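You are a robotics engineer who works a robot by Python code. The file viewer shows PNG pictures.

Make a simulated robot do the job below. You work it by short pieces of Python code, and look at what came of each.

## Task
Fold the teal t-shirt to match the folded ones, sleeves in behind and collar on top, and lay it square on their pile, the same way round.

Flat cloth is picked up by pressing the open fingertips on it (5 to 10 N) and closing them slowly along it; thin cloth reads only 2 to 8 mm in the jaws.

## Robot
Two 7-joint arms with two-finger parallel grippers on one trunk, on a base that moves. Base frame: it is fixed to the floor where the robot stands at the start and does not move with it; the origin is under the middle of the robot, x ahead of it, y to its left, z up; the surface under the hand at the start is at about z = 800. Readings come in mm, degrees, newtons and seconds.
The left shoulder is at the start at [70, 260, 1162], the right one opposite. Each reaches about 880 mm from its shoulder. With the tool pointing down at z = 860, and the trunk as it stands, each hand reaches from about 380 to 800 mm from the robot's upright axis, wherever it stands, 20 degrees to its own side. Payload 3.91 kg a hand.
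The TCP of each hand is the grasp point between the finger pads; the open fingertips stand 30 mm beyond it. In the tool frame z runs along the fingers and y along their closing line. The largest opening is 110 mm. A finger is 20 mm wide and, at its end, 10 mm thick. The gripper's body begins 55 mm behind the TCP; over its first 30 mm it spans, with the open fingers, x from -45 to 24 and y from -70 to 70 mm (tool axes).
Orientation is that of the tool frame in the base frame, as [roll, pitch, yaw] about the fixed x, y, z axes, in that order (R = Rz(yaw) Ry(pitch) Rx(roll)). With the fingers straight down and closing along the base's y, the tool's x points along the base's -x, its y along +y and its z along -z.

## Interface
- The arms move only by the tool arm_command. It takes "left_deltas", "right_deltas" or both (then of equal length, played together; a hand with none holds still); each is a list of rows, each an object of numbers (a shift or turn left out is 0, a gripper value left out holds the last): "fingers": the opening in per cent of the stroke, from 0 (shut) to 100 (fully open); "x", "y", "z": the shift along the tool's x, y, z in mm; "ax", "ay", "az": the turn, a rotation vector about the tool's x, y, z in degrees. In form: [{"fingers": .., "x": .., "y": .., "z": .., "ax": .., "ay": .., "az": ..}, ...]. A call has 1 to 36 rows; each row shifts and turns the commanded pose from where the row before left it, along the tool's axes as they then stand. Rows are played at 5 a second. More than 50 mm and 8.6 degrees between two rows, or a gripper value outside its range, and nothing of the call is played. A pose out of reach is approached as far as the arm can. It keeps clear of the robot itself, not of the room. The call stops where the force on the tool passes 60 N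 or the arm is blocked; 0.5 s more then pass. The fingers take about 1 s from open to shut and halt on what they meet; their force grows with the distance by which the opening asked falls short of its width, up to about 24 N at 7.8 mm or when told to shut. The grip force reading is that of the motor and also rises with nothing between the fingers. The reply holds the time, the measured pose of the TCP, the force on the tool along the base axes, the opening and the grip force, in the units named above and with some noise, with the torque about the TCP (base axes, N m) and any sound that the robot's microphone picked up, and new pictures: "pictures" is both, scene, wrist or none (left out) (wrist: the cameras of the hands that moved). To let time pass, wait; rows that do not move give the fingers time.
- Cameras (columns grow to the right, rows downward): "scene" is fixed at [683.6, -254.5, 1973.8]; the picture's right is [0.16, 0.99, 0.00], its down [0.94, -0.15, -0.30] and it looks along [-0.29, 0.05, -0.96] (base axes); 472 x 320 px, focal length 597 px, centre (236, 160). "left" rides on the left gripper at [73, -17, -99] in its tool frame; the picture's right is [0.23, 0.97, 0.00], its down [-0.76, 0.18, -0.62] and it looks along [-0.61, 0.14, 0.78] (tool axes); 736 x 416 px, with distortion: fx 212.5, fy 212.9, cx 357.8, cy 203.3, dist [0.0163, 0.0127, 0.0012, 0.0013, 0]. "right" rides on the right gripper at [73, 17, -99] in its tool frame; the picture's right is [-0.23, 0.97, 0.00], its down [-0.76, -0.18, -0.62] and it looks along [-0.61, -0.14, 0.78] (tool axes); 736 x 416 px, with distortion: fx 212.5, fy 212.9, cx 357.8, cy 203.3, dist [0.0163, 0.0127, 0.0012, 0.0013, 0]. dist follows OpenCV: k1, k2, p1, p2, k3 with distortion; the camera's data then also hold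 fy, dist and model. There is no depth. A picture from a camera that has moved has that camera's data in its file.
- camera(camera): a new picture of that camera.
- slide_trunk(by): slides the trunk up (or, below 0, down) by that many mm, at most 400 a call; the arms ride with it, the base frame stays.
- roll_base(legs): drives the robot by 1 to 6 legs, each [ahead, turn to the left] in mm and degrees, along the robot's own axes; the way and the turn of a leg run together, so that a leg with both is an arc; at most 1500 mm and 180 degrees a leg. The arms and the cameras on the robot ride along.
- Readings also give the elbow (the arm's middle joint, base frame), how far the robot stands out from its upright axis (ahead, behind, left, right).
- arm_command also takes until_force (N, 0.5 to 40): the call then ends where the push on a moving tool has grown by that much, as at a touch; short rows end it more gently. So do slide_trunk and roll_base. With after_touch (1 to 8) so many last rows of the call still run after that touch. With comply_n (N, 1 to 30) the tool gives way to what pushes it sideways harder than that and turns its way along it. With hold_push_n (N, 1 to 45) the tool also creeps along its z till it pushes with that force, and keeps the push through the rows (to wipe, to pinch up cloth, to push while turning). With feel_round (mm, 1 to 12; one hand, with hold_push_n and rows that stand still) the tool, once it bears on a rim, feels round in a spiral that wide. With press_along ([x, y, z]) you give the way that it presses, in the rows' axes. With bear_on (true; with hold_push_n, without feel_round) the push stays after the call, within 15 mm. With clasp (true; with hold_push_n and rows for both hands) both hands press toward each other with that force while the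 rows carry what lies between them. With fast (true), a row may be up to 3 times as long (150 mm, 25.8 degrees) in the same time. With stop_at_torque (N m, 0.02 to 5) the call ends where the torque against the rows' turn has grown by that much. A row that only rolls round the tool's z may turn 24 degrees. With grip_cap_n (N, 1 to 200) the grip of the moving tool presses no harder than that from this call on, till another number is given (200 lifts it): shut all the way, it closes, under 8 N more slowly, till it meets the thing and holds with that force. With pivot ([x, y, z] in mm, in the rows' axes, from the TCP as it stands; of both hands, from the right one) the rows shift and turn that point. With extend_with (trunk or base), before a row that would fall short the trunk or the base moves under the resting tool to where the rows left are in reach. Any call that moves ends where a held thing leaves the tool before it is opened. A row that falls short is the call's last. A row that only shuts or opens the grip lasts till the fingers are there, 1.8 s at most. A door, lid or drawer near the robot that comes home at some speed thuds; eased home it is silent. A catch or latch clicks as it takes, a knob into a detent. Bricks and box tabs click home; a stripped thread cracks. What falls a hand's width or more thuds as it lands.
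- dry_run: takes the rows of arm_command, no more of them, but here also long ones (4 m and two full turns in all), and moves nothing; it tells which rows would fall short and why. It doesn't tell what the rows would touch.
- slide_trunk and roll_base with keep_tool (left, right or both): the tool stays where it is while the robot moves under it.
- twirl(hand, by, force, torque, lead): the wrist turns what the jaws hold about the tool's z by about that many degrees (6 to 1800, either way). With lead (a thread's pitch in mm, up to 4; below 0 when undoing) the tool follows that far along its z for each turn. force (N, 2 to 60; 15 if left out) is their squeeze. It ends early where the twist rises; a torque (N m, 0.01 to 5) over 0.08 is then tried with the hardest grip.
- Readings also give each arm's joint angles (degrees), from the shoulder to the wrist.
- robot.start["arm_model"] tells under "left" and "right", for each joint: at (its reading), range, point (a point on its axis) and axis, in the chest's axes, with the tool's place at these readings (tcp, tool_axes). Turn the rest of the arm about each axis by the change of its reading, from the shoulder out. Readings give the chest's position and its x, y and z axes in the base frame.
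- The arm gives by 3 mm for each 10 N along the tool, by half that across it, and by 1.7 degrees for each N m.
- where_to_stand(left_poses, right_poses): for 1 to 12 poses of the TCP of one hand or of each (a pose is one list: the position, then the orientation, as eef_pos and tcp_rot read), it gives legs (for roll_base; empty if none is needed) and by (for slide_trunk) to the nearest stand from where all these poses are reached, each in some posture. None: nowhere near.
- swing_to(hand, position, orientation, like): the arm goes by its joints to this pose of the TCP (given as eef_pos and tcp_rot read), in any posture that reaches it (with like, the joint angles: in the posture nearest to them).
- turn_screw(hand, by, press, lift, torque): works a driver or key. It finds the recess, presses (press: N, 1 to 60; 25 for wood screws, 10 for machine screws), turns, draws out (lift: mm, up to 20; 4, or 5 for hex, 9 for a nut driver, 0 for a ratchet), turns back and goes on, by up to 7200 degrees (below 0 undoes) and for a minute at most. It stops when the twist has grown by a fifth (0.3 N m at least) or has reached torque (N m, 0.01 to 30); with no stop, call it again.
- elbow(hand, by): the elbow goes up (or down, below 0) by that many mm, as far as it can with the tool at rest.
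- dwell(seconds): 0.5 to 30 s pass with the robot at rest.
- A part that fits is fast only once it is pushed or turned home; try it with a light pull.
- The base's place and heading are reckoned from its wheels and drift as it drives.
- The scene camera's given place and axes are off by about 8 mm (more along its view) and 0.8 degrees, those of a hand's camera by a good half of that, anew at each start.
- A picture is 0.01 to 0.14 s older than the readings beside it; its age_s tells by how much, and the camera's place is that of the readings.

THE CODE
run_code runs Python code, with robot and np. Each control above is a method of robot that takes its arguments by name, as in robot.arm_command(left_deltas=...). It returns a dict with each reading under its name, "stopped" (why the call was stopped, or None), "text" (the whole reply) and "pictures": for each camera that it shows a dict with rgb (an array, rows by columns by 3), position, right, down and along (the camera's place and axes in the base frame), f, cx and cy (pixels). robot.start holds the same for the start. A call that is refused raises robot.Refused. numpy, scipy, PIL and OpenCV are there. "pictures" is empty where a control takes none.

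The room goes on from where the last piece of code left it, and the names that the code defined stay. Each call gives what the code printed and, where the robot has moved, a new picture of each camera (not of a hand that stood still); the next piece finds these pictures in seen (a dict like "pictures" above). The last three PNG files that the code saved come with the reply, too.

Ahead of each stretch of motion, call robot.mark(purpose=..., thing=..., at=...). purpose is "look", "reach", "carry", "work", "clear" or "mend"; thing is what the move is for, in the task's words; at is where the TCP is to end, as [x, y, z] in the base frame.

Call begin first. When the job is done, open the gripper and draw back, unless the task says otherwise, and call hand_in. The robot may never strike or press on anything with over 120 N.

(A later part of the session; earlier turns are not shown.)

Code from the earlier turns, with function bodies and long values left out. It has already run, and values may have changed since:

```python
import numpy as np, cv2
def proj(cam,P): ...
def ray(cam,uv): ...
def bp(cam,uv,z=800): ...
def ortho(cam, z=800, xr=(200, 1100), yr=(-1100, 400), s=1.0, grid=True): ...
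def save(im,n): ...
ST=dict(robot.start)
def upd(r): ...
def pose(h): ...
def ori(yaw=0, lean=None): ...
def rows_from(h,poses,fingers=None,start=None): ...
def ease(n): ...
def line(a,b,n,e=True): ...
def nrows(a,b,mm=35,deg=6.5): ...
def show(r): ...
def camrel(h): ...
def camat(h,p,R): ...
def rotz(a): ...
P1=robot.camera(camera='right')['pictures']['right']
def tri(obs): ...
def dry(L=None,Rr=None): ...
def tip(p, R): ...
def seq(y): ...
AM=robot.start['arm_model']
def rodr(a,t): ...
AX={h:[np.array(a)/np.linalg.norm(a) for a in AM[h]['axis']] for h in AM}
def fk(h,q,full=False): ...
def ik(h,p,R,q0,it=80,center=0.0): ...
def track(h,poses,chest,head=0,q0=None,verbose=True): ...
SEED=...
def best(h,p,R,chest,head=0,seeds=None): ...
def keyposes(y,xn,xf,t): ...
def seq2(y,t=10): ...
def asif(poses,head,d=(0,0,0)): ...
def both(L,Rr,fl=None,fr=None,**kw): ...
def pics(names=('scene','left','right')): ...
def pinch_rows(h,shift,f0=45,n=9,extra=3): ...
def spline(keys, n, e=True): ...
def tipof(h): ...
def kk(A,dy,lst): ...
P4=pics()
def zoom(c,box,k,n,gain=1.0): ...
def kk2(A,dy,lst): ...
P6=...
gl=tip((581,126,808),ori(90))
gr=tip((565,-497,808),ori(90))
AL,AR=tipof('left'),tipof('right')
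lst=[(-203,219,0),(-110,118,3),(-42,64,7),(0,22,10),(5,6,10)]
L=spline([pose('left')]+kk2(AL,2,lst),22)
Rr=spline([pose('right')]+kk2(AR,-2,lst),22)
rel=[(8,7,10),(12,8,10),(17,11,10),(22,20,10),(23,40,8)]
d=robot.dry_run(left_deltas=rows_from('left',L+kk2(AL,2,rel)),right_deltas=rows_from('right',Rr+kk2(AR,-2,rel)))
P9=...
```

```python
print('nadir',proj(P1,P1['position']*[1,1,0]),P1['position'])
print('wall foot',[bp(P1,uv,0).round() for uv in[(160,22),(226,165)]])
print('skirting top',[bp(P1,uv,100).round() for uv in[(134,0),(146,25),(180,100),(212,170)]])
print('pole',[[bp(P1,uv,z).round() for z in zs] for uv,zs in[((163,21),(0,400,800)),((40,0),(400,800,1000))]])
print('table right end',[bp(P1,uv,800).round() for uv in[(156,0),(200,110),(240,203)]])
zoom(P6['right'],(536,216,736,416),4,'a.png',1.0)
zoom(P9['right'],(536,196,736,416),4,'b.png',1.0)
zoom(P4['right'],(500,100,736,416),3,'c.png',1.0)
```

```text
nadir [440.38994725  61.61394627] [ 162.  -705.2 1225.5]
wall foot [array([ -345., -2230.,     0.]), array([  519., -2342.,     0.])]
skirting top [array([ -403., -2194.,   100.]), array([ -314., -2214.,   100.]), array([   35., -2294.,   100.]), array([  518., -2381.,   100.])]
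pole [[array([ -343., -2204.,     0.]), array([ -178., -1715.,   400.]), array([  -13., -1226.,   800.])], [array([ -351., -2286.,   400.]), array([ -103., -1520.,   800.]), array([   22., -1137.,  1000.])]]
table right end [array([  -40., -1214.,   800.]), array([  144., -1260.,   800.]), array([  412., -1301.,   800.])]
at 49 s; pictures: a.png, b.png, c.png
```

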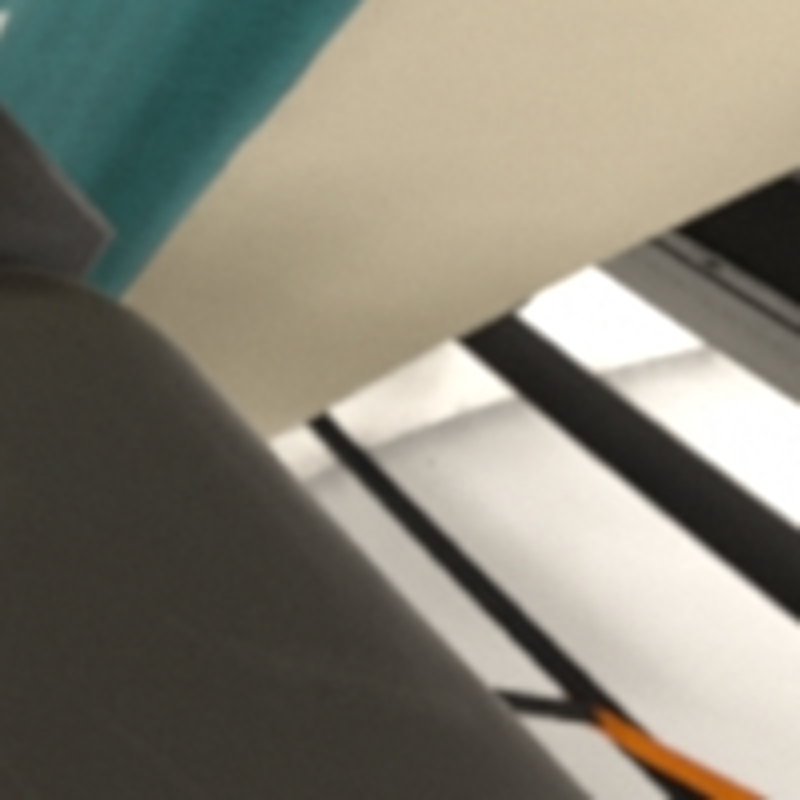

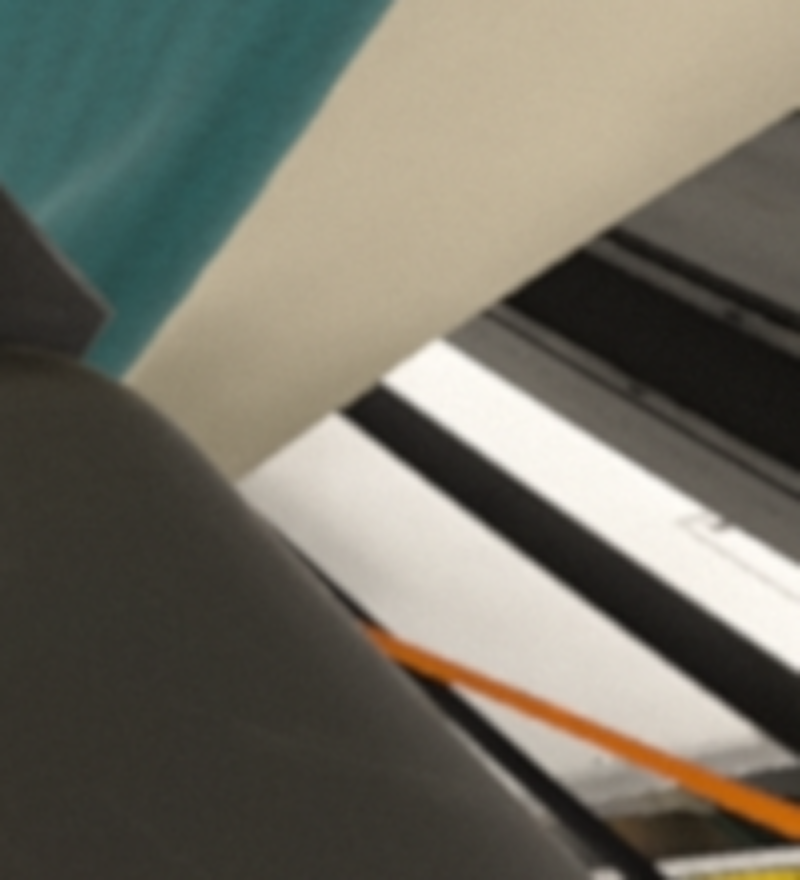

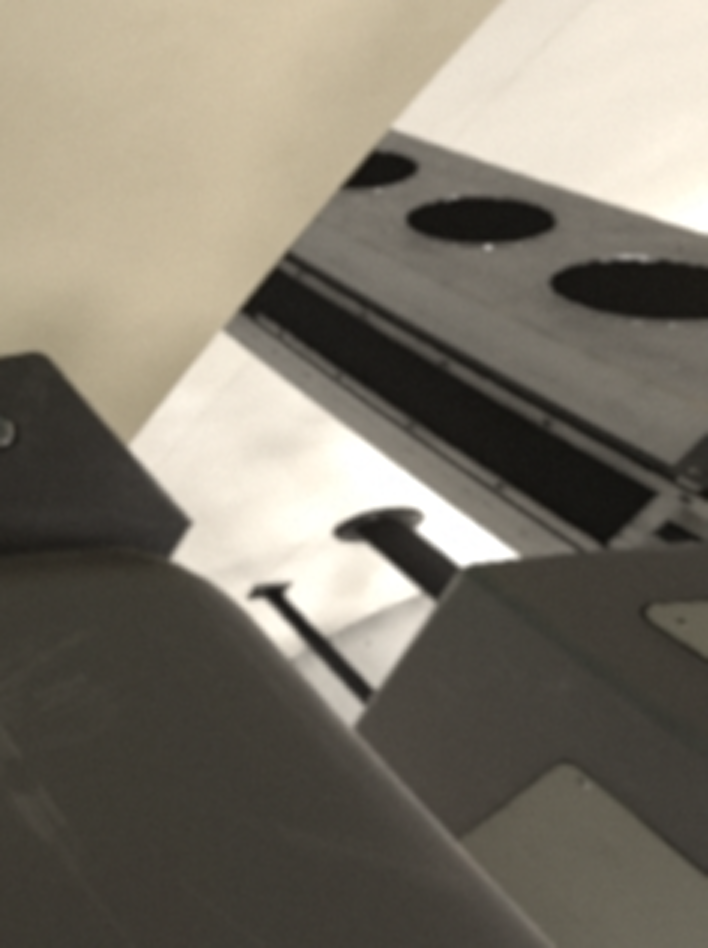

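```python
print('poles',bp(P4['right'],(627,275),0).round(),bp(P4['right'],(590,297),0).round())
chest=np.array(ST['chest position']); print(chest)
Z11=rotz(11)
def pair(c,yaw,z,half=103,lean=None):
    # both fingertip poses: middle c, hands' yaw; the right hand is on the camera side
    R=ori(yaw,lean); u=ori(yaw).apply([1,0,0])
    c=np.array([c[0],c[1],z],float)
    return tip(c-half*u,R),tip(c+half*u,R)
keys=[pair((440,-185),179,880),pair((440,-185),179,806),pair((440,-220),179,980),pair((430,-230),179,1160),pair((410,-180),160,1200),pair((380,-60),130,1215),pair(Z11.apply([330,0,0]),101,1215)]
for dz in(0,100):
    print('dz',dz)
    for i,h in enumerate(('left','right')):
        o,q=track(h,[k[i] for k in keys],chest+[0,0,dz],11,verbose=(dz==0)); print(h,o[:,0].round(),o[:,1].round())
print('lay-down')
for D in(620,660):
  for dz in(-50,0,60,120):
    ks=[pair((D-400,0),90,1215),pair((D-400,0),90,1170),pair((D-280,0),90,1070),pair((D-140,0),90,950,lean=(0,5,0)),pair((D-20,0),90,850,lean=(0,10,0)),pair((D,0),90,880,lean=(0,10,0))]
    s=f'D{D} dz{dz} '
    for i,h in enumerate(('left','right')):
        s+=h[0]+' '+' '.join('%4d'%best(h,*k[i],np.array([0,0,1162.+dz]),seeds=SEED[h][:1])[0][0] for k in ks)+' | '
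    print(s)
```

```text
poles [-1373.  1660.     0.] [-1239.  2032.     0.]
[ 3.0000e-01 -3.0000e-01  1.1625e+03]
dz 0
left [ 337. -183.  910.] [ 84. -23. -83.  92. -84.  -6.  11.] 69.5 0 elbow [ 382.  160. 1134.]
left [ 337. -183.  836.] [ 72. -23. -87.  86. -84. -18.   4.] 66.8 0 elbow [ 367.  157. 1059.]
left [ 337. -218. 1010.] [ 98. -23. -75.  92. -84.   5.  15.] 93.0 0 elbow [ 379.  160. 1216.]
left [ 327. -228. 1190.] [129. -23. -68.  80. -84.  30.  14.] 88.9 0 elbow [ 302.  146. 1384.]
left [ 313. -145. 1230.] [ 164.  -23. -109.   81.  -22.   70.   21.] 5.4 0 elbow [ 151.  116. 1484.]
left [ 314.   19. 1245.] [156.  -1. -98. 101. -57.  61. -34.] 0.0 14 elbow [ 182.  260. 1505.]
left [ 304.  164. 1245.] [ 156.   18. -102.  117.  -65.   60.  -74.] 0.0 14 elbow [ 155.  387. 1497.]
left [69. 67. 93. 89.  5.  0.  0.] [ 0.  0.  0.  0.  0. 14. 14.]
right [ 543. -187.  910.] [-62. 147.  45. 112. -55.  12.  -5.] 0.0 0 elbow [ 450. -369. 1298.]
right [ 543. -187.  836.] [-66. 147.  35. 112. -42.   4.  -7.] 20.6 0 elbow [ 458. -371. 1273.]
right [ 543. -222. 1010.] [-48. 142.  46. 112. -63.  24. -10.] 0.0 5 elbow [ 403. -405. 1355.]
right [ 533. -232. 1190.] [-31. 147.  49.  99. -82.  45. -27.] 0.0 0 elbow [ 338. -389. 1435.]
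right [ 507. -215. 1230.] [-26. 147.  53. 101. -84.  49.  -5.] 8.6 0 elbow [ 315. -393. 1451.]
right [ 446. -139. 1245.] [-30. 147.  72. 111. -84.  51.  46.] 19.3 0 elbow [ 323. -387. 1448.]
right [ 344.  -38. 1245.] [-29. 147.  85. 124. -63.  55. 112.] 55.8 0 elbow [ 313. -388. 1454.]
right [ 0. 21.  0.  0.  9. 19. 56.] [0. 0. 5. 0. 0. 0. 0.]
dz 100
left [65. 59. 93. 97. 16.  0.  0.] [ 0.  0.  0.  0.  0. 20. 14.]
right [35. 87.  0.  0.  0.  0. 53.] [0. 0. 4. 4. 2. 0. 0.]
lay-down
D620 dz-50 l    9   14   15   25   16    9 | r  -39  -36  -53  -72 -130 -132 | 
D620 dz0 l   13    6   11   24   17   12 | r  -36  -39  -55  -76 -146 -144 | 
D620 dz60 l    3   -4    7   24   18   13 | r  -39  -56  -60  -88 -171 -165 | 
D620 dz120 l  -11  -28    5   24   17   10 | r  -64  -85  -64 -109 -201 -193 | 
D660 dz-50 l    7   15   22   23    1  -11 | r  -47  -42  -58  -82 -147 -149 | 
D660 dz0 l   16   10   18   23    2  -10 | r  -42  -43  -56  -86 -163 -162 | 
D660 dz60 l    8    2   14   24    0  -11 | r  -44  -49  -64  -98 -187 -183 | 
D660 dz120 l    1   -7   13   24   -8  -17 | r  -53  -67  -63 -119 -217 -210 |
at 49 s; pictures: none, as the robot has not moved
```

```python
# analytic-style posture scan: sample the redundancy by fixing joint 3 seeds
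print(np.round(AX['right'][2],2),np.round(AX['left'][2],2))
def scan(h,p,R,seeds,ignore7=True):
    rng=AM[h]['range']; old=list(rng[6])
    if ignore7: rng[6]=[-720,720]
    out=[]
    for s in seeds:
        q,e,m=ik(h,p,R,s,it=40,center=0.4); out.append((m if e<1.5 else -e,q))
    rng[6]=old
    return out
# find the right arm's twin of the left arm's posture
rs=np.random.RandomState(0); lo,hi=np.array(AM['right']['range']).T
for k in range(14):
    s=lo+(hi-lo)*rs.rand(7); s[3]=100; s[6]=0
    m,q=scan('right',np.array([450,-100,836-1162.]),ori(90),[s])[0]
    if m>-20: print(round(m),q.round())
```

```text
[ 0.27 -0.73  0.63] [-0.75  0.01 -0.66]
24 [ 101.   11. -120.  111.  -60.    1.   97.]
24 [ 101.   11. -120.  111.  -60.    1.   97.]
21 [  99.   11. -118.  111.  -63.    0.   97.]
at 49 s; pictures: none, as the robot has not moved
```

```python
A_=[-40,130,20,105,-55,10,30]; B_=[101,11,-120,111,-60,1,60]; BL=[101,11,-120,111,-60,1,-60]
ys=[-300,-250,-200,-150,-100,-50,0,50,100]
for nm,s in(('rightA',A_),('rightB',B_)):
  for dz in(0,-100):
    print(nm,'dz',dz,'   y',ys)
    for x in(250,350,450,550,620,680):
        print('  x',x,' '.join('%5d'%scan('right',np.array([x,y,836-1162.-dz]),ori(90),[s])[0][0] for y in ys))
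```

```text
rightA dz 0    y [-300, -250, -200, -150, -100, -50, 0, 50, 100]
  x 250   -40   -55   -76  -101  -129  -159  -192  -227  -263
  x 350     0   -21   -49   -79  -110  -144  -179  -214  -251
  x 450    -2   -26   -54   -83  -113  -148  -183  -217  -254
  x 550   -33   -54   -78  -105  -136  -167  -200  -233  -269
  x 620   -65   -84  -106  -132  -160  -189  -221  -253  -288
  x 680   -97  -114  -136  -159  -185  -213  -243  -275  -310
rightA dz -100    y [-300, -250, -200, -150, -100, -50, 0, 50, 100]
  x 250   -68   -73   -74   -83  -102  -128  -158  -191  -227
  x 350     0    -2   -13   -43   -75  -107  -143  -179  -216
  x 450     5     0   -18   -47   -78  -110  -146  -182  -218
  x 550     0   -19   -43   -70   -99  -130  -164  -199  -234
  x 620   -31   -49   -71   -96  -123  -154  -185  -218  -254
  x 680   -63   -80  -100  -123  -150  -178  -209  -241  -274
rightB dz 0    y [-300, -250, -200, -150, -100, -50, 0, 50, 100]
  x 250   -42   -44   -37   -23    -2     4     5     0    -4
  x 350     5     5     6     9    13    19    15     9     2
  x 450    21    22    23    24    24    24    19    12     4
  x 550    22    23    23    24    24    23    16     8     0
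  x 620    21    22    22    22    22    17     8    -3   -29
  x 680    18    18    18    17     9    -3   -14   -28   -49
rightB dz -100    y [-300, -250, -200, -150, -100, -50, 0, 50, 100]
  x 250   -70   -71   -63   -47   -25     0     6     4     0
  x 350     0     0     0     3     8    14    18    11     5
  x 450    19    21    22    24    24    24    20    13     6
  x 550    19    20    22    23    24    24    17     9     0
  x 620    18    19    20    20    20    17     9     0   -23
  x 680    14    15    15    14     9     0   -10   -23   -43
at 49 s; pictures: none, as the robot has not moved
```

```python
def torob(p,R,head): Z=rotz(-head); return Z.apply(np.array(p)-chest),Z*R
HEAD=-20
hl,hr=pair((440,-185),179,900)
qB,e,m=ik('right',*torob(*hr,HEAD),B_,it=80,center=0.4); print('goal',qB.round(),e,m)
qL,e,m=ik('left',*torob(*hl,HEAD),BL,it=80,center=0.4); print('left goal',qL.round(),e,m)
def swingpath(qa,qb):
    pa,pb=fk('right',qa)[0],fk('right',qb)[0]; u=(pb-pa)/np.linalg.norm(pb-pa)
    for t in np.linspace(0,1,9):
        p,Q,pts,_=fk('right',qa+(qb-qa)*t,True); dd=p-pa; dev=np.linalg.norm(dd-u*np.clip(dd@u,0,np.linalg.norm(pb-pa)))
        print(round(t,2),(p+[0,0,1162]).round(),'dev',round(dev),'tilt',round(np.degrees(np.arccos(-Q[2,2]))),'elbow',(pts[3]+[0,0,1162]).round())
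for st in[(560,-500,900),(480,-520,930)]:
    qa,e,m=ik('right',*torob(*tip(st,ori(90)),11),ST['right_joint angles'],it=40,center=0.2); print(qa.round(),e)
    swingpath(qa,qB)
```

```text
goal [ 109.   -9. -123.   70.  -62.   30.  -28.] 2.589073159023313e-13 13.695644529597722
left goal [ 113.  -11. -109.  108.  -61.   14.   48.] 1.1347314770472015e-13 11.90227460531748
[-42. 123.  12.  91. -55.  24.  36.] 1.3482075932033324e-13
code28:11: RuntimeWarning: invalid value encountered in arccos
  print(round(t,2),(p+[0,0,1162]).round(),'dev',round(dev),'tilt',round(np.degrees(np.arccos(-Q[2,2]))),'elbow',(pts[3]+[0,0,1162]).round())
Traceback (most recent call last):
  File "code28", line 14, in <module>
    swingpath(qa,qB)
    ~~~~~~~~~^^^^^^^
  File "code28", line 11, in swingpath
    print(round(t,2),(p+[0,0,1162]).round(),'dev',round(dev),'tilt',round(np.degrees(np.arccos(-Q[2,2]))),'elbow',(pts[3]+[0,0,1162]).round())
                                                                    ~~~~~^^^^^^^^^^^^^^^^^^^^^^^^^^^^^^^^
ValueError: cannot convert float NaN to integer
at 49 s; pictures: none, as the robot has not moved
```

```python
def swingpath(qa,qb):
    pa,pb=fk('right',qa)[0],fk('right',qb)[0]; u=(pb-pa)/np.linalg.norm(pb-pa)
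    for t in np.linspace(0,1,9):
        p,Q,pts,_=fk('right',qa+(qb-qa)*t,True); dd=p-pa; dev=np.linalg.norm(dd-u*np.clip(dd@u,0,np.linalg.norm(pb-pa)))
        print(round(t,2),(p+[0,0,1162]).round(),'dev',round(dev),'tilt',round(np.degrees(np.arccos(np.clip(-Q[2,2],-1,1)))),'elbow',(pts[3]+[0,0,1162]).round())
for st in[(560,-500,900),(480,-520,930)]:
    qa,e,m=ik('right',*torob(*tip(st,ori(90)),11),ST['right_joint angles'],it=40,center=0.2); print(qa.round(),e)
    swingpath(qa,qB)
```

```text
[-42. 123.  12.  91. -55.  24.  36.] 1.3482075932033324e-13
0.0 [ 454. -597.  929.] dev 0 tilt 0 elbow [ 235. -572. 1301.]
0.12 [ 375. -657.  890.] dev 107 tilt 10 elbow [ 140. -623. 1249.]
0.25 [ 343. -618.  800.] dev 172 tilt 24 elbow [  98. -638. 1150.]
0.38 [ 375. -500.  724.] dev 227 tilt 40 elbow [ 125. -618. 1047.]
0.5 [ 437. -340.  705.] dev 234 tilt 51 elbow [ 210. -564.  983.]
0.62 [ 487. -185.  739.] dev 196 tilt 55 elbow [ 319. -483.  983.]
0.75 [512. -68. 796.] dev 141 tilt 47 elbow [ 410. -385. 1048.]
0.88 [533.  -6. 854.] dev 84 tilt 27 elbow [ 449. -278. 1156.]
1.0 [574.  10. 930.] dev 0 tilt 0 elbow [ 424. -173. 1267.]
[-17. 118.  -6. 105. -59.  20.  35.] 1.5085606729744177e-13
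0.0 [ 372. -602.  959.] dev 0 tilt 0 elbow [ 150. -594. 1323.]
0.12 [ 343. -599.  886.] dev 79 tilt 15 elbow [ 100. -632. 1233.]
0.25 [ 357. -531.  807.] dev 154 tilt 30 elbow [ 105. -637. 1129.]
0.38 [ 404. -417.  758.] dev 194 tilt 43 elbow [ 162. -609. 1044.]
0.5 [ 455. -283.  753.] dev 192 tilt 50 elbow [ 254. -552. 1004.]
0.62 [ 491. -159.  781.] dev 159 tilt 50 elbow [ 350. -472. 1019.]
0.75 [512. -67. 820.] dev 119 tilt 41 elbow [ 422. -377. 1083.]
0.88 [535. -13. 865.] dev 72 tilt 24 elbow [ 449. -275. 1175.]
1.0 [574.  10. 930.] dev 0 tilt 0 elbow [ 424. -173. 1267.]
at 49 s; pictures: none, as the robot has not moved
```

```python
def swingcost(qa,qb):
    pa,pb=fk('right',qa)[0],fk('right',qb)[0]; Ln=np.linalg.norm(pb-pa)+1e-6; u=(pb-pa)/Ln; dev=0;zmin=1e9;tl=0;ln=0;pp=pa
    for t in np.linspace(0,1,13):
        p,Q=fk('right',qa+(qb-qa)*t); dd=p-pa; dev=max(dev,np.linalg.norm(dd-u*np.clip(dd@u,0,Ln))); zmin=min(zmin,p[2]); tl=max(tl,np.degrees(np.arccos(np.clip(-Q[2,2],-1,1)))); ln+=np.linalg.norm(p-pp); pp=p
    return round(dev),round(min(pa[2],pb[2])-zmin),round(tl),round(ln),round(Ln)
def family(h,p,R,seed,j,vals):
    out=[]; rng=AM[h]['range']; old=list(rng[j]); q=np.array(seed,float)
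    for v in vals:
        rng[j]=[v,v]; q2,e,_=ik(h,p,R,q,it=60); rng[j]=old
        lo,hi=np.array(rng).T
        if e<1: q=q2; out.append((q2,np.minimum(q2-lo,hi-q2).min()))
    return out
res=[]
for P1_ in[(330,-560,960),(260,-520,960),(330,-560,1080),(240,-480,1060)]:
    qa,e,m=ik('right',np.array(P1_)-[0,0,1162.],ori(85),ST['right_joint angles'],it=50,center=0.3)
    for P2_ in[(400,-420,950),(430,-300,950),(480,-200,950),(574,10,930)]:
        for qb,mm in family('right',np.array(P2_)-[0,0,1162.],ori(120 if P2_[1]<0 else 199),B_,0,[130,110,95,80,65,50,35]):
            if mm>2: res.append((swingcost(qa,qb),P1_,qa.round().tolist(),P2_,qb.round().tolist()))
for x in sorted(res,key=lambda x:x[0][1])[:25]: print(x)
```

```text
((70, 27, 27, 347, 284), (240, -480, 1060), [20.0, 130.0, -15.0, 143.0, -63.0, 29.0, 52.0], (430, -300, 950), [110.0, 47.0, -107.0, 127.0, -80.0, 10.0, 49.0])
((76, 29, 34, 440, 385), (240, -480, 1060), [20.0, 130.0, -15.0, 143.0, -63.0, 29.0, 52.0], (480, -200, 950), [110.0, 29.0, -109.0, 114.0, -74.0, 12.0, 54.0])
((84, 30, 38, 408, 284), (240, -480, 1060), [20.0, 130.0, -15.0, 143.0, -63.0, 29.0, 52.0], (430, -300, 950), [130.0, 37.0, -141.0, 127.0, -53.0, 11.0, 50.0])
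((79, 35, 27, 314, 203), (240, -480, 1060), [20.0, 130.0, -15.0, 143.0, -63.0, 29.0, 52.0], (400, -420, 950), [130.0, 61.0, -134.0, 126.0, -74.0, 10.0, 29.0])
((109, 43, 51, 679, 607), (240, -480, 1060), [20.0, 130.0, -15.0, 143.0, -63.0, 29.0, 52.0], (574, 10, 930), [110.0, -10.0, -125.0, 71.0, -60.0, 31.0, -27.0])
((118, 51, 29, 446, 307), (330, -560, 1080), [3.0, 130.0, -11.0, 116.0, -64.0, 33.0, 34.0], (430, -300, 950), [110.0, 47.0, -107.0, 127.0, -80.0, 10.0, 49.0])
((113, 56, 27, 407, 203), (330, -560, 1080), [3.0, 130.0, -11.0, 116.0, -64.0, 33.0, 34.0], (400, -420, 950), [130.0, 61.0, -134.0, 126.0, -74.0, 10.0, 29.0])
((117, 60, 38, 512, 307), (330, -560, 1080), [3.0, 130.0, -11.0, 116.0, -64.0, 33.0, 34.0], (430, -300, 950), [130.0, 37.0, -141.0, 127.0, -53.0, 11.0, 50.0])
((133, 63, 36, 547, 411), (330, -560, 1080), [3.0, 130.0, -11.0, 116.0, -64.0, 33.0, 34.0], (480, -200, 950), [110.0, 29.0, -109.0, 114.0, -74.0, 12.0, 54.0])
((86, 75, 25, 357, 278), (260, -520, 960), [10.0, 120.0, -27.0, 136.0, -58.0, 10.0, 44.0], (430, -300, 950), [110.0, 47.0, -107.0, 127.0, -80.0, 10.0, 49.0])
((100, 76, 23, 309, 172), (260, -520, 960), [10.0, 120.0, -27.0, 136.0, -58.0, 10.0, 44.0], (400, -420, 950), [130.0, 61.0, -134.0, 126.0, -74.0, 10.0, 29.0])
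((107, 81, 35, 429, 278), (260, -520, 960), [10.0, 120.0, -27.0, 136.0, -58.0, 10.0, 44.0], (430, -300, 950), [130.0, 37.0, -141.0, 127.0, -53.0, 11.0, 50.0])
((104, 85, 24, 343, 157), (330, -560, 960), [-6.0, 118.0, -13.0, 120.0, -59.0, 15.0, 37.0], (400, -420, 950), [130.0, 61.0, -134.0, 126.0, -74.0, 10.0, 29.0])
((100, 87, 27, 396, 279), (330, -560, 960), [-6.0, 118.0, -13.0, 120.0, -59.0, 15.0, 37.0], (430, -300, 950), [110.0, 47.0, -107.0, 127.0, -80.0, 10.0, 49.0])
((94, 88, 31, 462, 388), (260, -520, 960), [10.0, 120.0, -27.0, 136.0, -58.0, 10.0, 44.0], (480, -200, 950), [110.0, 29.0, -109.0, 114.0, -74.0, 12.0, 54.0])
((183, 96, 52, 807, 638), (330, -560, 1080), [3.0, 130.0, -11.0, 116.0, -64.0, 33.0, 34.0], (574, 10, 930), [110.0, -10.0, -125.0, 71.0, -60.0, 31.0, -27.0])
((112, 99, 36, 477, 279), (330, -560, 960), [-6.0, 118.0, -13.0, 120.0, -59.0, 15.0, 37.0], (430, -300, 950), [130.0, 37.0, -141.0, 127.0, -53.0, 11.0, 50.0])
((114, 105, 34, 505, 390), (330, -560, 960), [-6.0, 118.0, -13.0, 120.0, -59.0, 15.0, 37.0], (480, -200, 950), [110.0, 29.0, -109.0, 114.0, -74.0, 12.0, 54.0])
((135, 118, 46, 711, 617), (260, -520, 960), [10.0, 120.0, -27.0, 136.0, -58.0, 10.0, 44.0], (574, 10, 930), [110.0, -10.0, -125.0, 71.0, -60.0, 31.0, -27.0])
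((166, 148, 50, 769, 621), (330, -560, 960), [-6.0, 118.0, -13.0, 120.0, -59.0, 15.0, 37.0], (574, 10, 930), [110.0, -10.0, -125.0, 71.0, -60.0, 31.0, -27.0])
at 49 s; pictures: none, as the robot has not moved
```

```python
L=kk2(AL,2,rel); Rr=kk2(AR,-2,rel); f=[10,20,28,32,36]
gl=(Z11.apply([430,100,960.]),ori(11+160)); gr=(Z11.apply([235,-470,1090.]),ori(11+90))
n=14
L2=spline([L[-1]]+kk2(AL,2,[(5,75,4)])+[gl],n); R2=spline([Rr[-1]]+kk2(AR,-2,[(5,80,4)])+[gr],n)
f2=list(np.minimum(55,36+5*np.arange(1,n+1)))
d=robot.dry_run(left_deltas=rows_from('left',L+L2),right_deltas=rows_from('right',Rr+R2)); print(d['text'])
print(max(np.linalg.norm([r_['ax'],r_['ay'],r_['az']]) for r_ in rows_from('left',L+L2)))
if 'every row' in d['text']:
    robot.mark(purpose='clear',thing='teal t-shirt, far fold',at=gr[0].tolist())
    r=both(L+L2,Rr+R2,f+f2,f+f2)
    P10=pics()
    save(ortho(P10['scene'],z=806,yr=(-700,350),xr=(100,750),s=1.3),'a.png')
```

```text
every row is in reach
10.586018407076015
Traceback (most recent call last):
  File "code31", line 11, in <module>
    r=both(L+L2,Rr+R2,f+f2,f+f2)
  File "code14", line 4, in both
    r=upd(robot.arm_command(left_deltas=rows_from('left',L,fl),right_deltas=rows_from('right',Rr,fr),**kw)); show(r); return r
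          ~~~~~~~~~~~~~~~~~^^^^^^^^^^^^^^^^^^^^^^^^^^^^^^^^^^^^^^^^^^^^^^^^^^^^^^^^^^^^^^^^^^^^^^^^^^^^^^^
Refused: row 14 steps farther than a row can; nothing moved
at 49 s; pictures: scene
```

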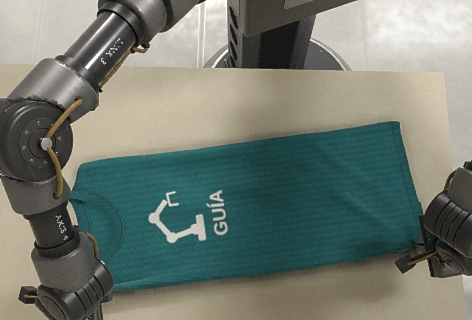

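```python
def stepmax(h,poses):
    rr=rows_from(h,poses); return round(max(np.linalg.norm([a['x'],a['y'],a['z']]) for a in rr),1),round(max(np.linalg.norm([a['ax'],a['ay'],a['az']]) for a in rr),1)
n=19
L2=spline([L[-1]]+kk2(AL,2,[(5,75,4)])+[gl],n); R2=spline([Rr[-1]]+kk2(AR,-2,[(5,80,4)])+[gr],n)
f2=list(np.minimum(55,36+5*np.arange(1,n+1)))
print(stepmax('left',L+L2),stepmax('right',Rr+R2))
robot.mark(purpose='clear',thing='teal t-shirt, far fold',at=gr[0].tolist())
r=both(L+L2,Rr+R2,f+f2,f+f2)
P10=pics()
save(ortho(P10['scene'],z=806,yr=(-700,350),xr=(100,750),s=1.3),'a.png')
```

```text
(np.float64(20.2), np.float64(7.8)) (np.float64(23.3), np.float64(2.0))
t 55.0 stopped None
left [403.7, 180.1, 959.1] [180.0, 0.4, -8.8] F [-0.1, -0.2, -0.2] open 60.7 0.1 q [112.6, 14.6, -107.3, 119.5, -69.5, 13.9, -5.8]
right [321.2, -416.3, 1089.8] [-179.8, 0.0, -79.3] F [0.0, -0.1, 0.3] open 60.5 0.1 q [23.8, 129.5, -7.9, 143.5, -69.0, 35.9, 49.4]
at 55 s; pictures: scene, right, left, a.png
```

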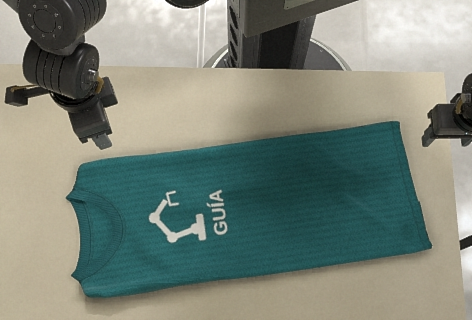

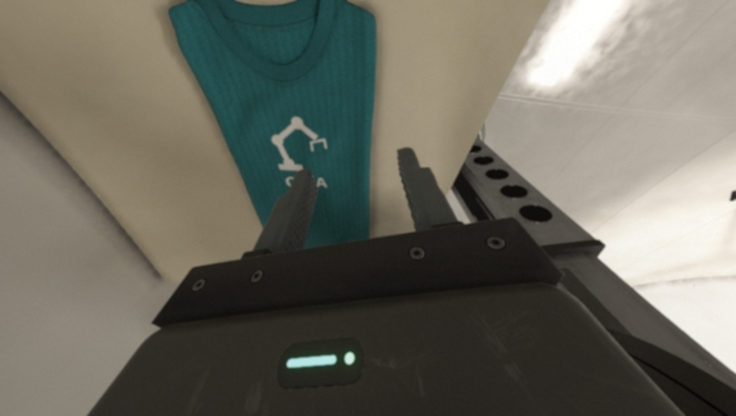

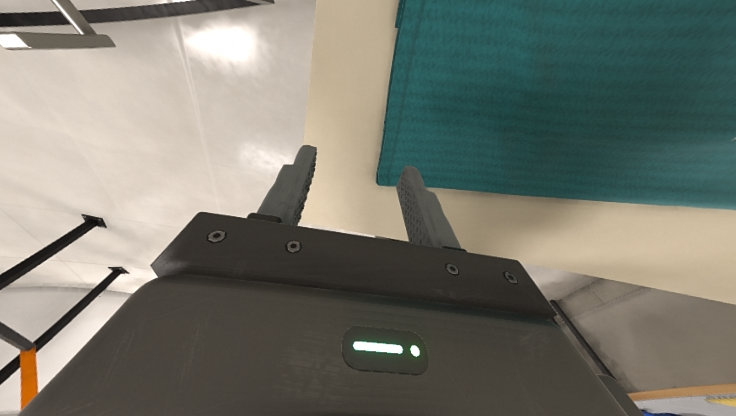

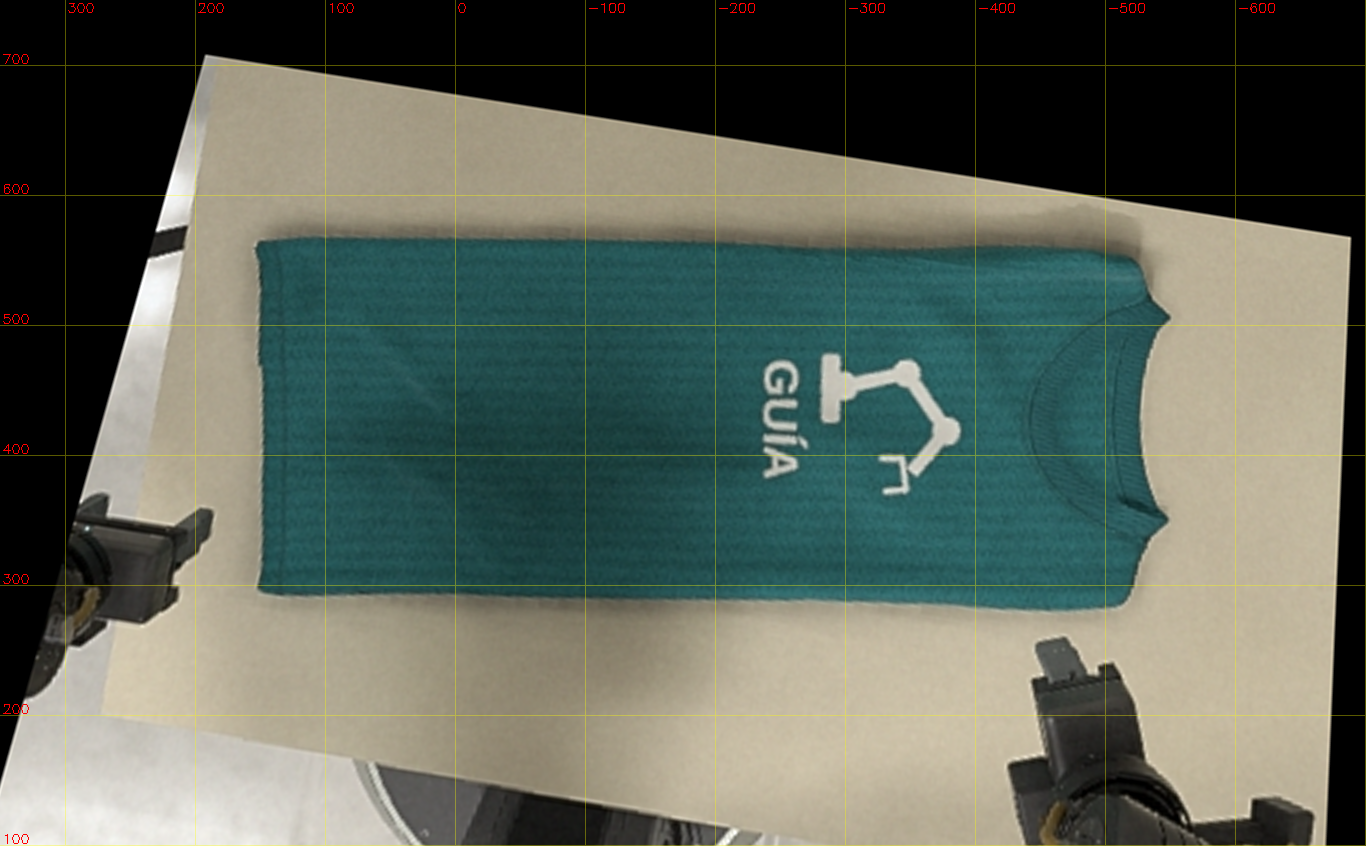

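```python
robot.mark(purpose='reach',thing='teal t-shirt, cross fold line at its middle',at=[543,-200,950])
r=upd(robot.roll_base(legs=[[0,-31]])); show(r); print(r['robot x, y, heading'],r['chest position'])
HEAD=r['robot x, y, heading'][2]; chest=np.array(r['chest position'])
goal=(np.array([540,-205,955.]),ori(179))
best_=None
for qb,mm in family('right',*torob(*goal,HEAD),B_,0,[125,120,115,110,105,100]):
    c_=swingcost(np.array(ST['right_joint angles']),qb); print(qb.round(),round(mm),c_)
```

```text
t 57.2 stopped None
left [438.3, -49.4, 960.0] [180.0, 0.4, -39.3] F [0.1, -0.1, 0.2] open 60.7 0.0 q [112.6, 14.6, -107.2, 119.5, -69.5, 14.0, -5.8]
right [65.2, -521.6, 1089.6] [-179.8, 0.0, -109.7] F [-0.4, 0.1, 0.4] open 60.5 0.1 q [23.9, 129.5, -8.0, 143.5, -69.0, 35.9, 49.3]
[-1.5, -1.8, -19.4] [-0.4, -0.5, 1161.5]
[ 120.  -11. -140.   78.  -39.   39.  -15.] 7 (75, 35, 59, 661, 586)
[ 115.   -7. -128.   75.  -55.   34.  -24.] 16 (88, 32, 54, 650, 586)
[ 110.   -5. -118.   71.  -68.   28.  -31.] 16 (105, 32, 50, 651, 586)
[ 105.   -4. -108.   68.  -78.   21.  -37.] 6 (122, 36, 46, 661, 586)
at 57 s; pictures: scene, right, left
```

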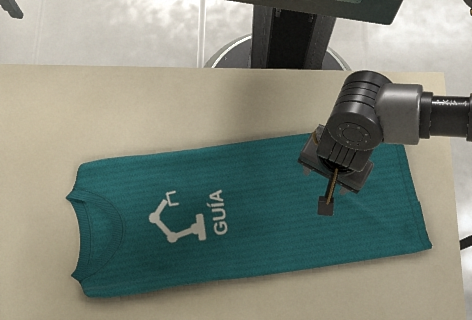

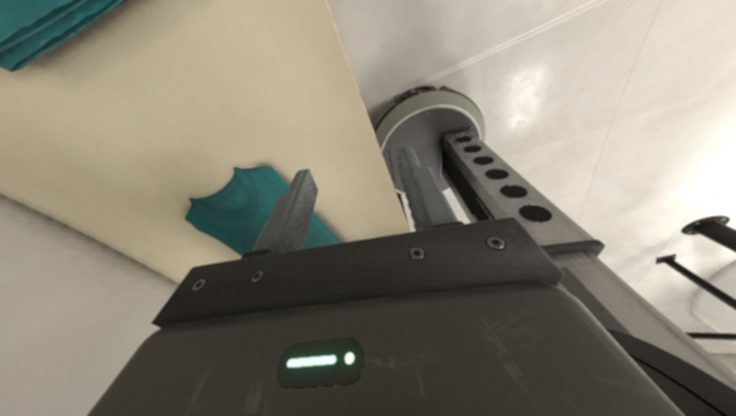

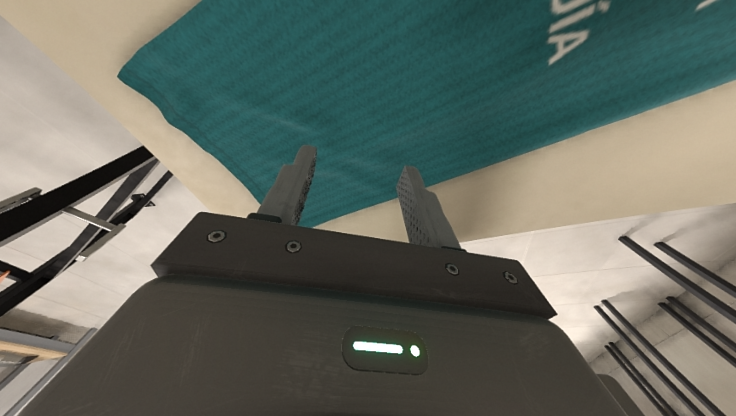

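```python
goal=(np.array([525,-300,955.]),ori(172))
fam=family('right',*torob(*goal,HEAD),B_,0,[120,115,112,110,105])
for qb,mm in fam: print(qb.round(),round(mm),swingcost(np.array(ST['right_joint angles']),qb))
qb=fam[2][0]
try:
    r=upd(robot.swing_to(hand='right',position=goal[0].tolist(),orientation=goal[1].as_euler('xyz',degrees=True).tolist(),like=qb.tolist())); show(r); print(r['right_elbow'])
except robot.Refused as e: print('refused',e)
```

```text
[ 120.    1. -141.   83.  -42.   35.  -18.] 6 (95, 44, 55, 618, 528)
[ 115.    4. -129.   80.  -57.   31.  -25.] 18 (80, 39, 50, 599, 528)
[ 112.    6. -123.   78.  -65.   27.  -29.] 19 (87, 39, 47, 594, 528)
[ 110.    7. -118.   77.  -69.   25.  -31.] 15 (93, 39, 46, 593, 528)
[ 105.    8. -108.   74.  -79.   18.  -36.] 5 (106, 40, 42, 597, 528)
t 62.0 stopped None
left [438.7, -49.3, 959.7] [180.0, 0.4, -39.3] F [0.0, -0.5, -0.1] open 60.7 0.2 q [112.6, 14.5, -107.3, 119.5, -69.5, 13.9, -5.8]
right [525.1, -299.3, 955.3] [179.8, 0.1, -7.9] F [-0.5, 0.4, 0.2] open 60.5 0.1 q [111.3, 6.2, -120.9, 78.0, -66.5, 26.4, -30.1]
[313.0, -402.0, 1285.0]
at 62 s; pictures: scene, right
```

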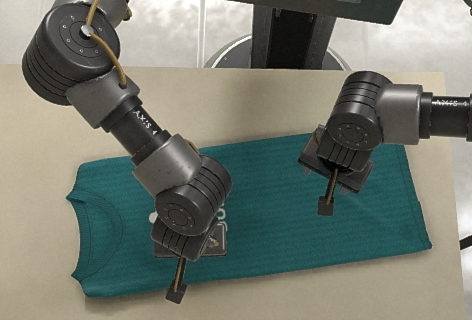

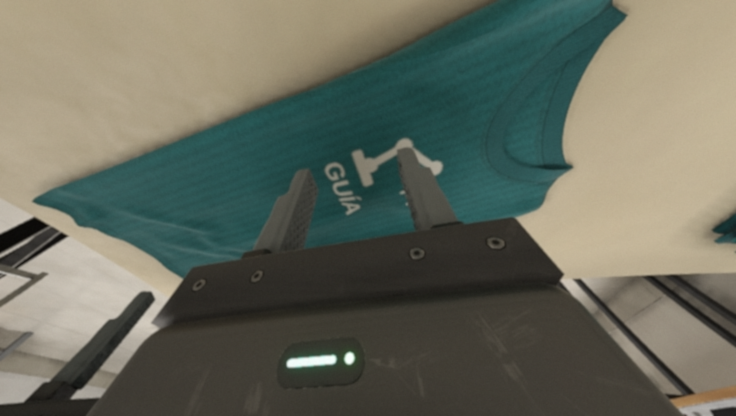

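```python
P11=pics()
save(ortho(P11['right'],z=808,yr=(-620,220),xr=(230,650),s=1.6),'a.png')
save(ortho(P11['left'],z=808,yr=(-620,220),xr=(230,650),s=1.6),'b.png')
ZH=rotz(HEAD)
keys=[pair((440,-185),179,870),pair((440,-185),179,804),pair((440,-190),179,980),pair((440,-190),179,1165),pair((420,-170),150,1200),pair((390,-150),110,1215),pair(ZH.apply([340,0,0]),90+HEAD,1215)]
dry([k[0] for k in keys],[k[1] for k in keys])
```

```text
left hand would fall short: row 4 (row 4: the arm would meet the other arm; short by 82.0 mm and 0.0 degrees; another posture of the arm reaches the last pose; with extend_with the robot looks for a place from which the rows are in reach)
right hand would fall short: row 4 (row 4: the arm would meet the other arm; short by 91.0 mm and 0.0 degrees; another posture of the arm reaches the last pose; with extend_with the robot looks for a place from which the rows are in reach)
at 62 s; pictures: scene, a.png, b.png
```

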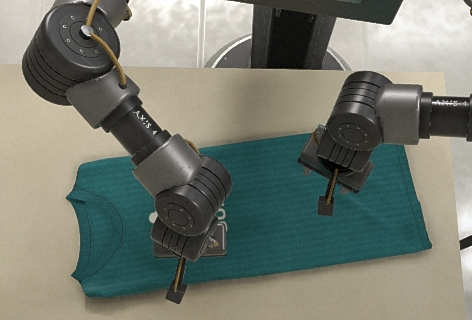

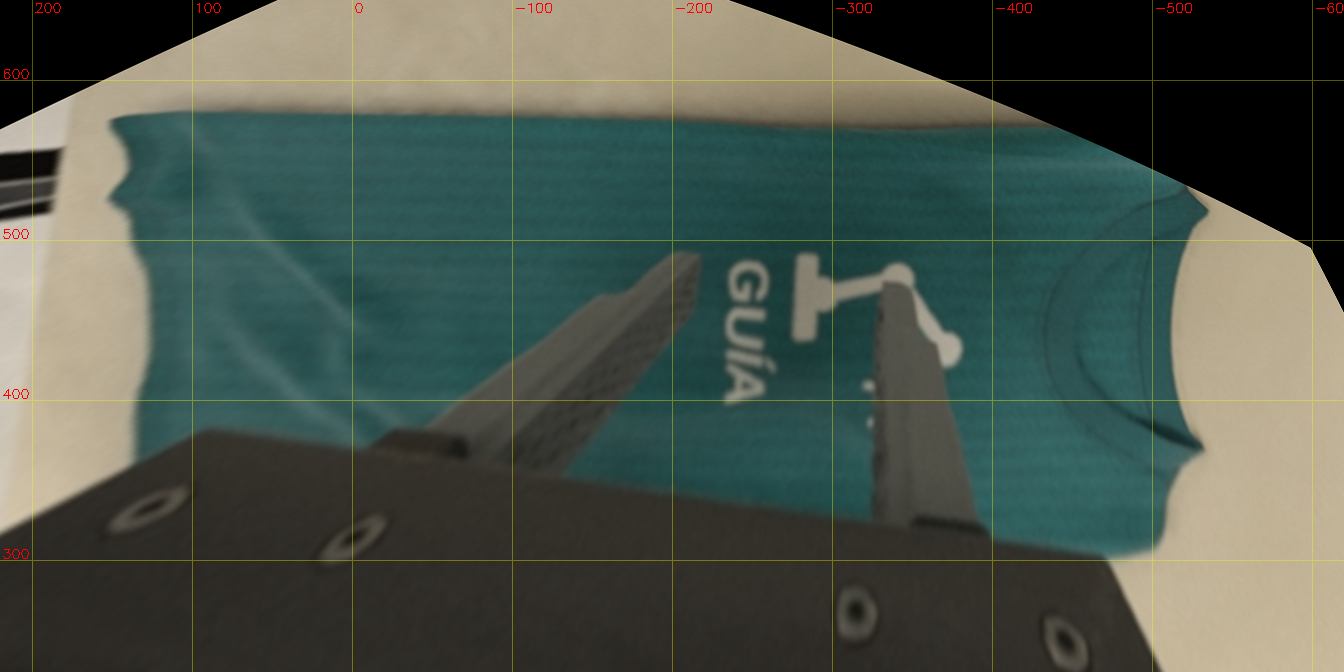

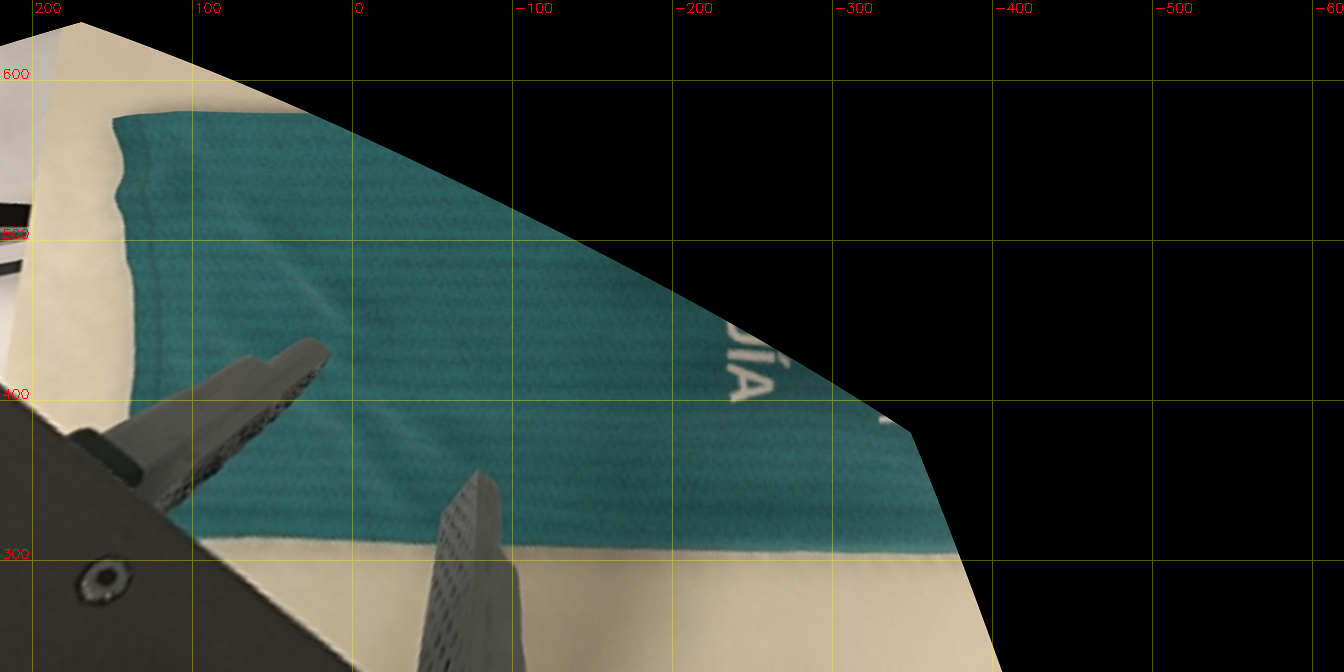

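```python
def liftkeys(half,var):
    c0=(441,-181)
    k=[pair(c0,178.8,870,half),pair(c0,178.8,804,half),pair((441,-186),178.8,900,half)]
    for c,yaw,z in var: k.append(pair(c,yaw,z,half))
    k.append(pair(ZH.apply([340,0,0]),90+HEAD,1215,half)); return k
for half in(106,):
  for var in([((441,-190),178,1000),((441,-190),175,1070),((436,-186),165,1130),((428,-180),150,1180),((395,-155),110,1212)],
           [((441,-205),178,1000),((445,-215),177,1070),((445,-215),170,1130),((435,-200),152,1180),((395,-155),110,1212)],
           [((441,-190),176,1000),((436,-186),166,1070),((430,-182),155,1130),((420,-172),138,1180),((385,-150),105,1212)]):
    ks=liftkeys(half,var); Lk=[k[0] for k in ks]; Rk=[k[1] for k in ks]
    dry(Lk[:2]+spline(Lk[1:],30),Rk[:2]+spline(Rk[1:],30))
```

```text
every row is in reach
left hand would fall short: row 13, 14, 15, 16, 17, 18 (row 13: the arm would meet the other arm; short by 10.0 mm and 0.0 degrees; another posture of the arm reaches the last pose; with extend_with the robot looks for a place from which the rows are in reach)
right hand would fall short: row 15 (row 15: the arm would meet the other arm; short by 19.0 mm and 3.0 degrees; another posture of the arm reaches the last pose; with extend_with the robot looks for a place from which the rows are in reach)
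every row is in reach
at 62 s; pictures: scene
```

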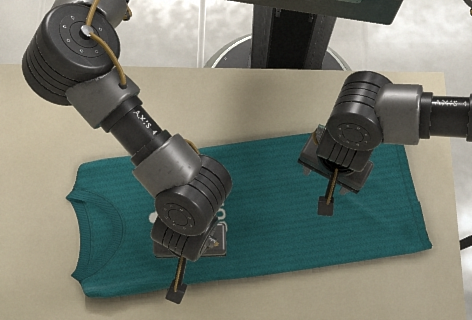

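```python
C0=(441,-181); HALF=106
h1=pair(C0,178.8,865,HALF); h2=pair(C0,178.8,820,HALF)
L=spline([pose('left'),h1[0],h2[0]],12); Rr=spline([pose('right'),h1[1],h2[1]],12)
print(stepmax('left',L),stepmax('right',Rr))
d=robot.dry_run(left_deltas=rows_from('left',L),right_deltas=rows_from('right',Rr)); print(d['text'])
if 'every row' in d['text']:
    robot.mark(purpose='reach',thing='teal t-shirt, cross fold line at its middle',at=[547,-183,835])
    r=both(L,Rr)
    P12=pics()
    save(ortho(P12['right'],z=808,yr=(-400,20),xr=(230,650),s=2),'a.png')
    save(ortho(P12['left'],z=808,yr=(-400,20),xr=(230,650),s=2),'b.png')
    r=upd(robot.arm_command(left_deltas=[{'z':0}]*9,right_deltas=[{'z':0}]*9,hold_push_n=8)); show(r)
```

```text
(np.float64(26.0), np.float64(5.9)) (np.float64(20.3), np.float64(1.1))
every row is in reach
t 64.7 stopped None
left [335.2, -178.9, 850.1] [-179.8, 0.2, -1.2] F [-0.4, 0.1, 0.3] open 60.7 0.0 q [98.0, -11.8, -108.9, 104.1, -68.2, 3.0, 43.2]
right [547.9, -182.8, 850.2] [-180.0, 0.1, -1.6] F [0.0, 0.1, 0.4] open 60.5 0.2 q [99.0, -10.1, -122.9, 64.3, -61.8, 22.5, -30.3]
code2:25: RuntimeWarning: overflow encountered in cast
  uv=proj(cam,np.stack([X,Y,np.full_like(X,z)],-1)).astype(np.float32)
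t 66.8 stopped None
left [334.5, -178.8, 834.6] [180.0, 0.1, -1.2] F [0.3, 0.5, 6.9] open 60.7 0.0 q [96.1, -12.0, -110.3, 103.0, -67.5, 1.2, 42.4]
right [547.5, -183.0, 834.5] [180.0, -0.2, -1.2] F [-0.4, -0.7, 7.9] open 60.5 0.0 q [97.2, -10.3, -123.7, 63.5, -60.7, 21.2, -30.9]
at 67 s; pictures: scene, right, left, a.png, b.png
```

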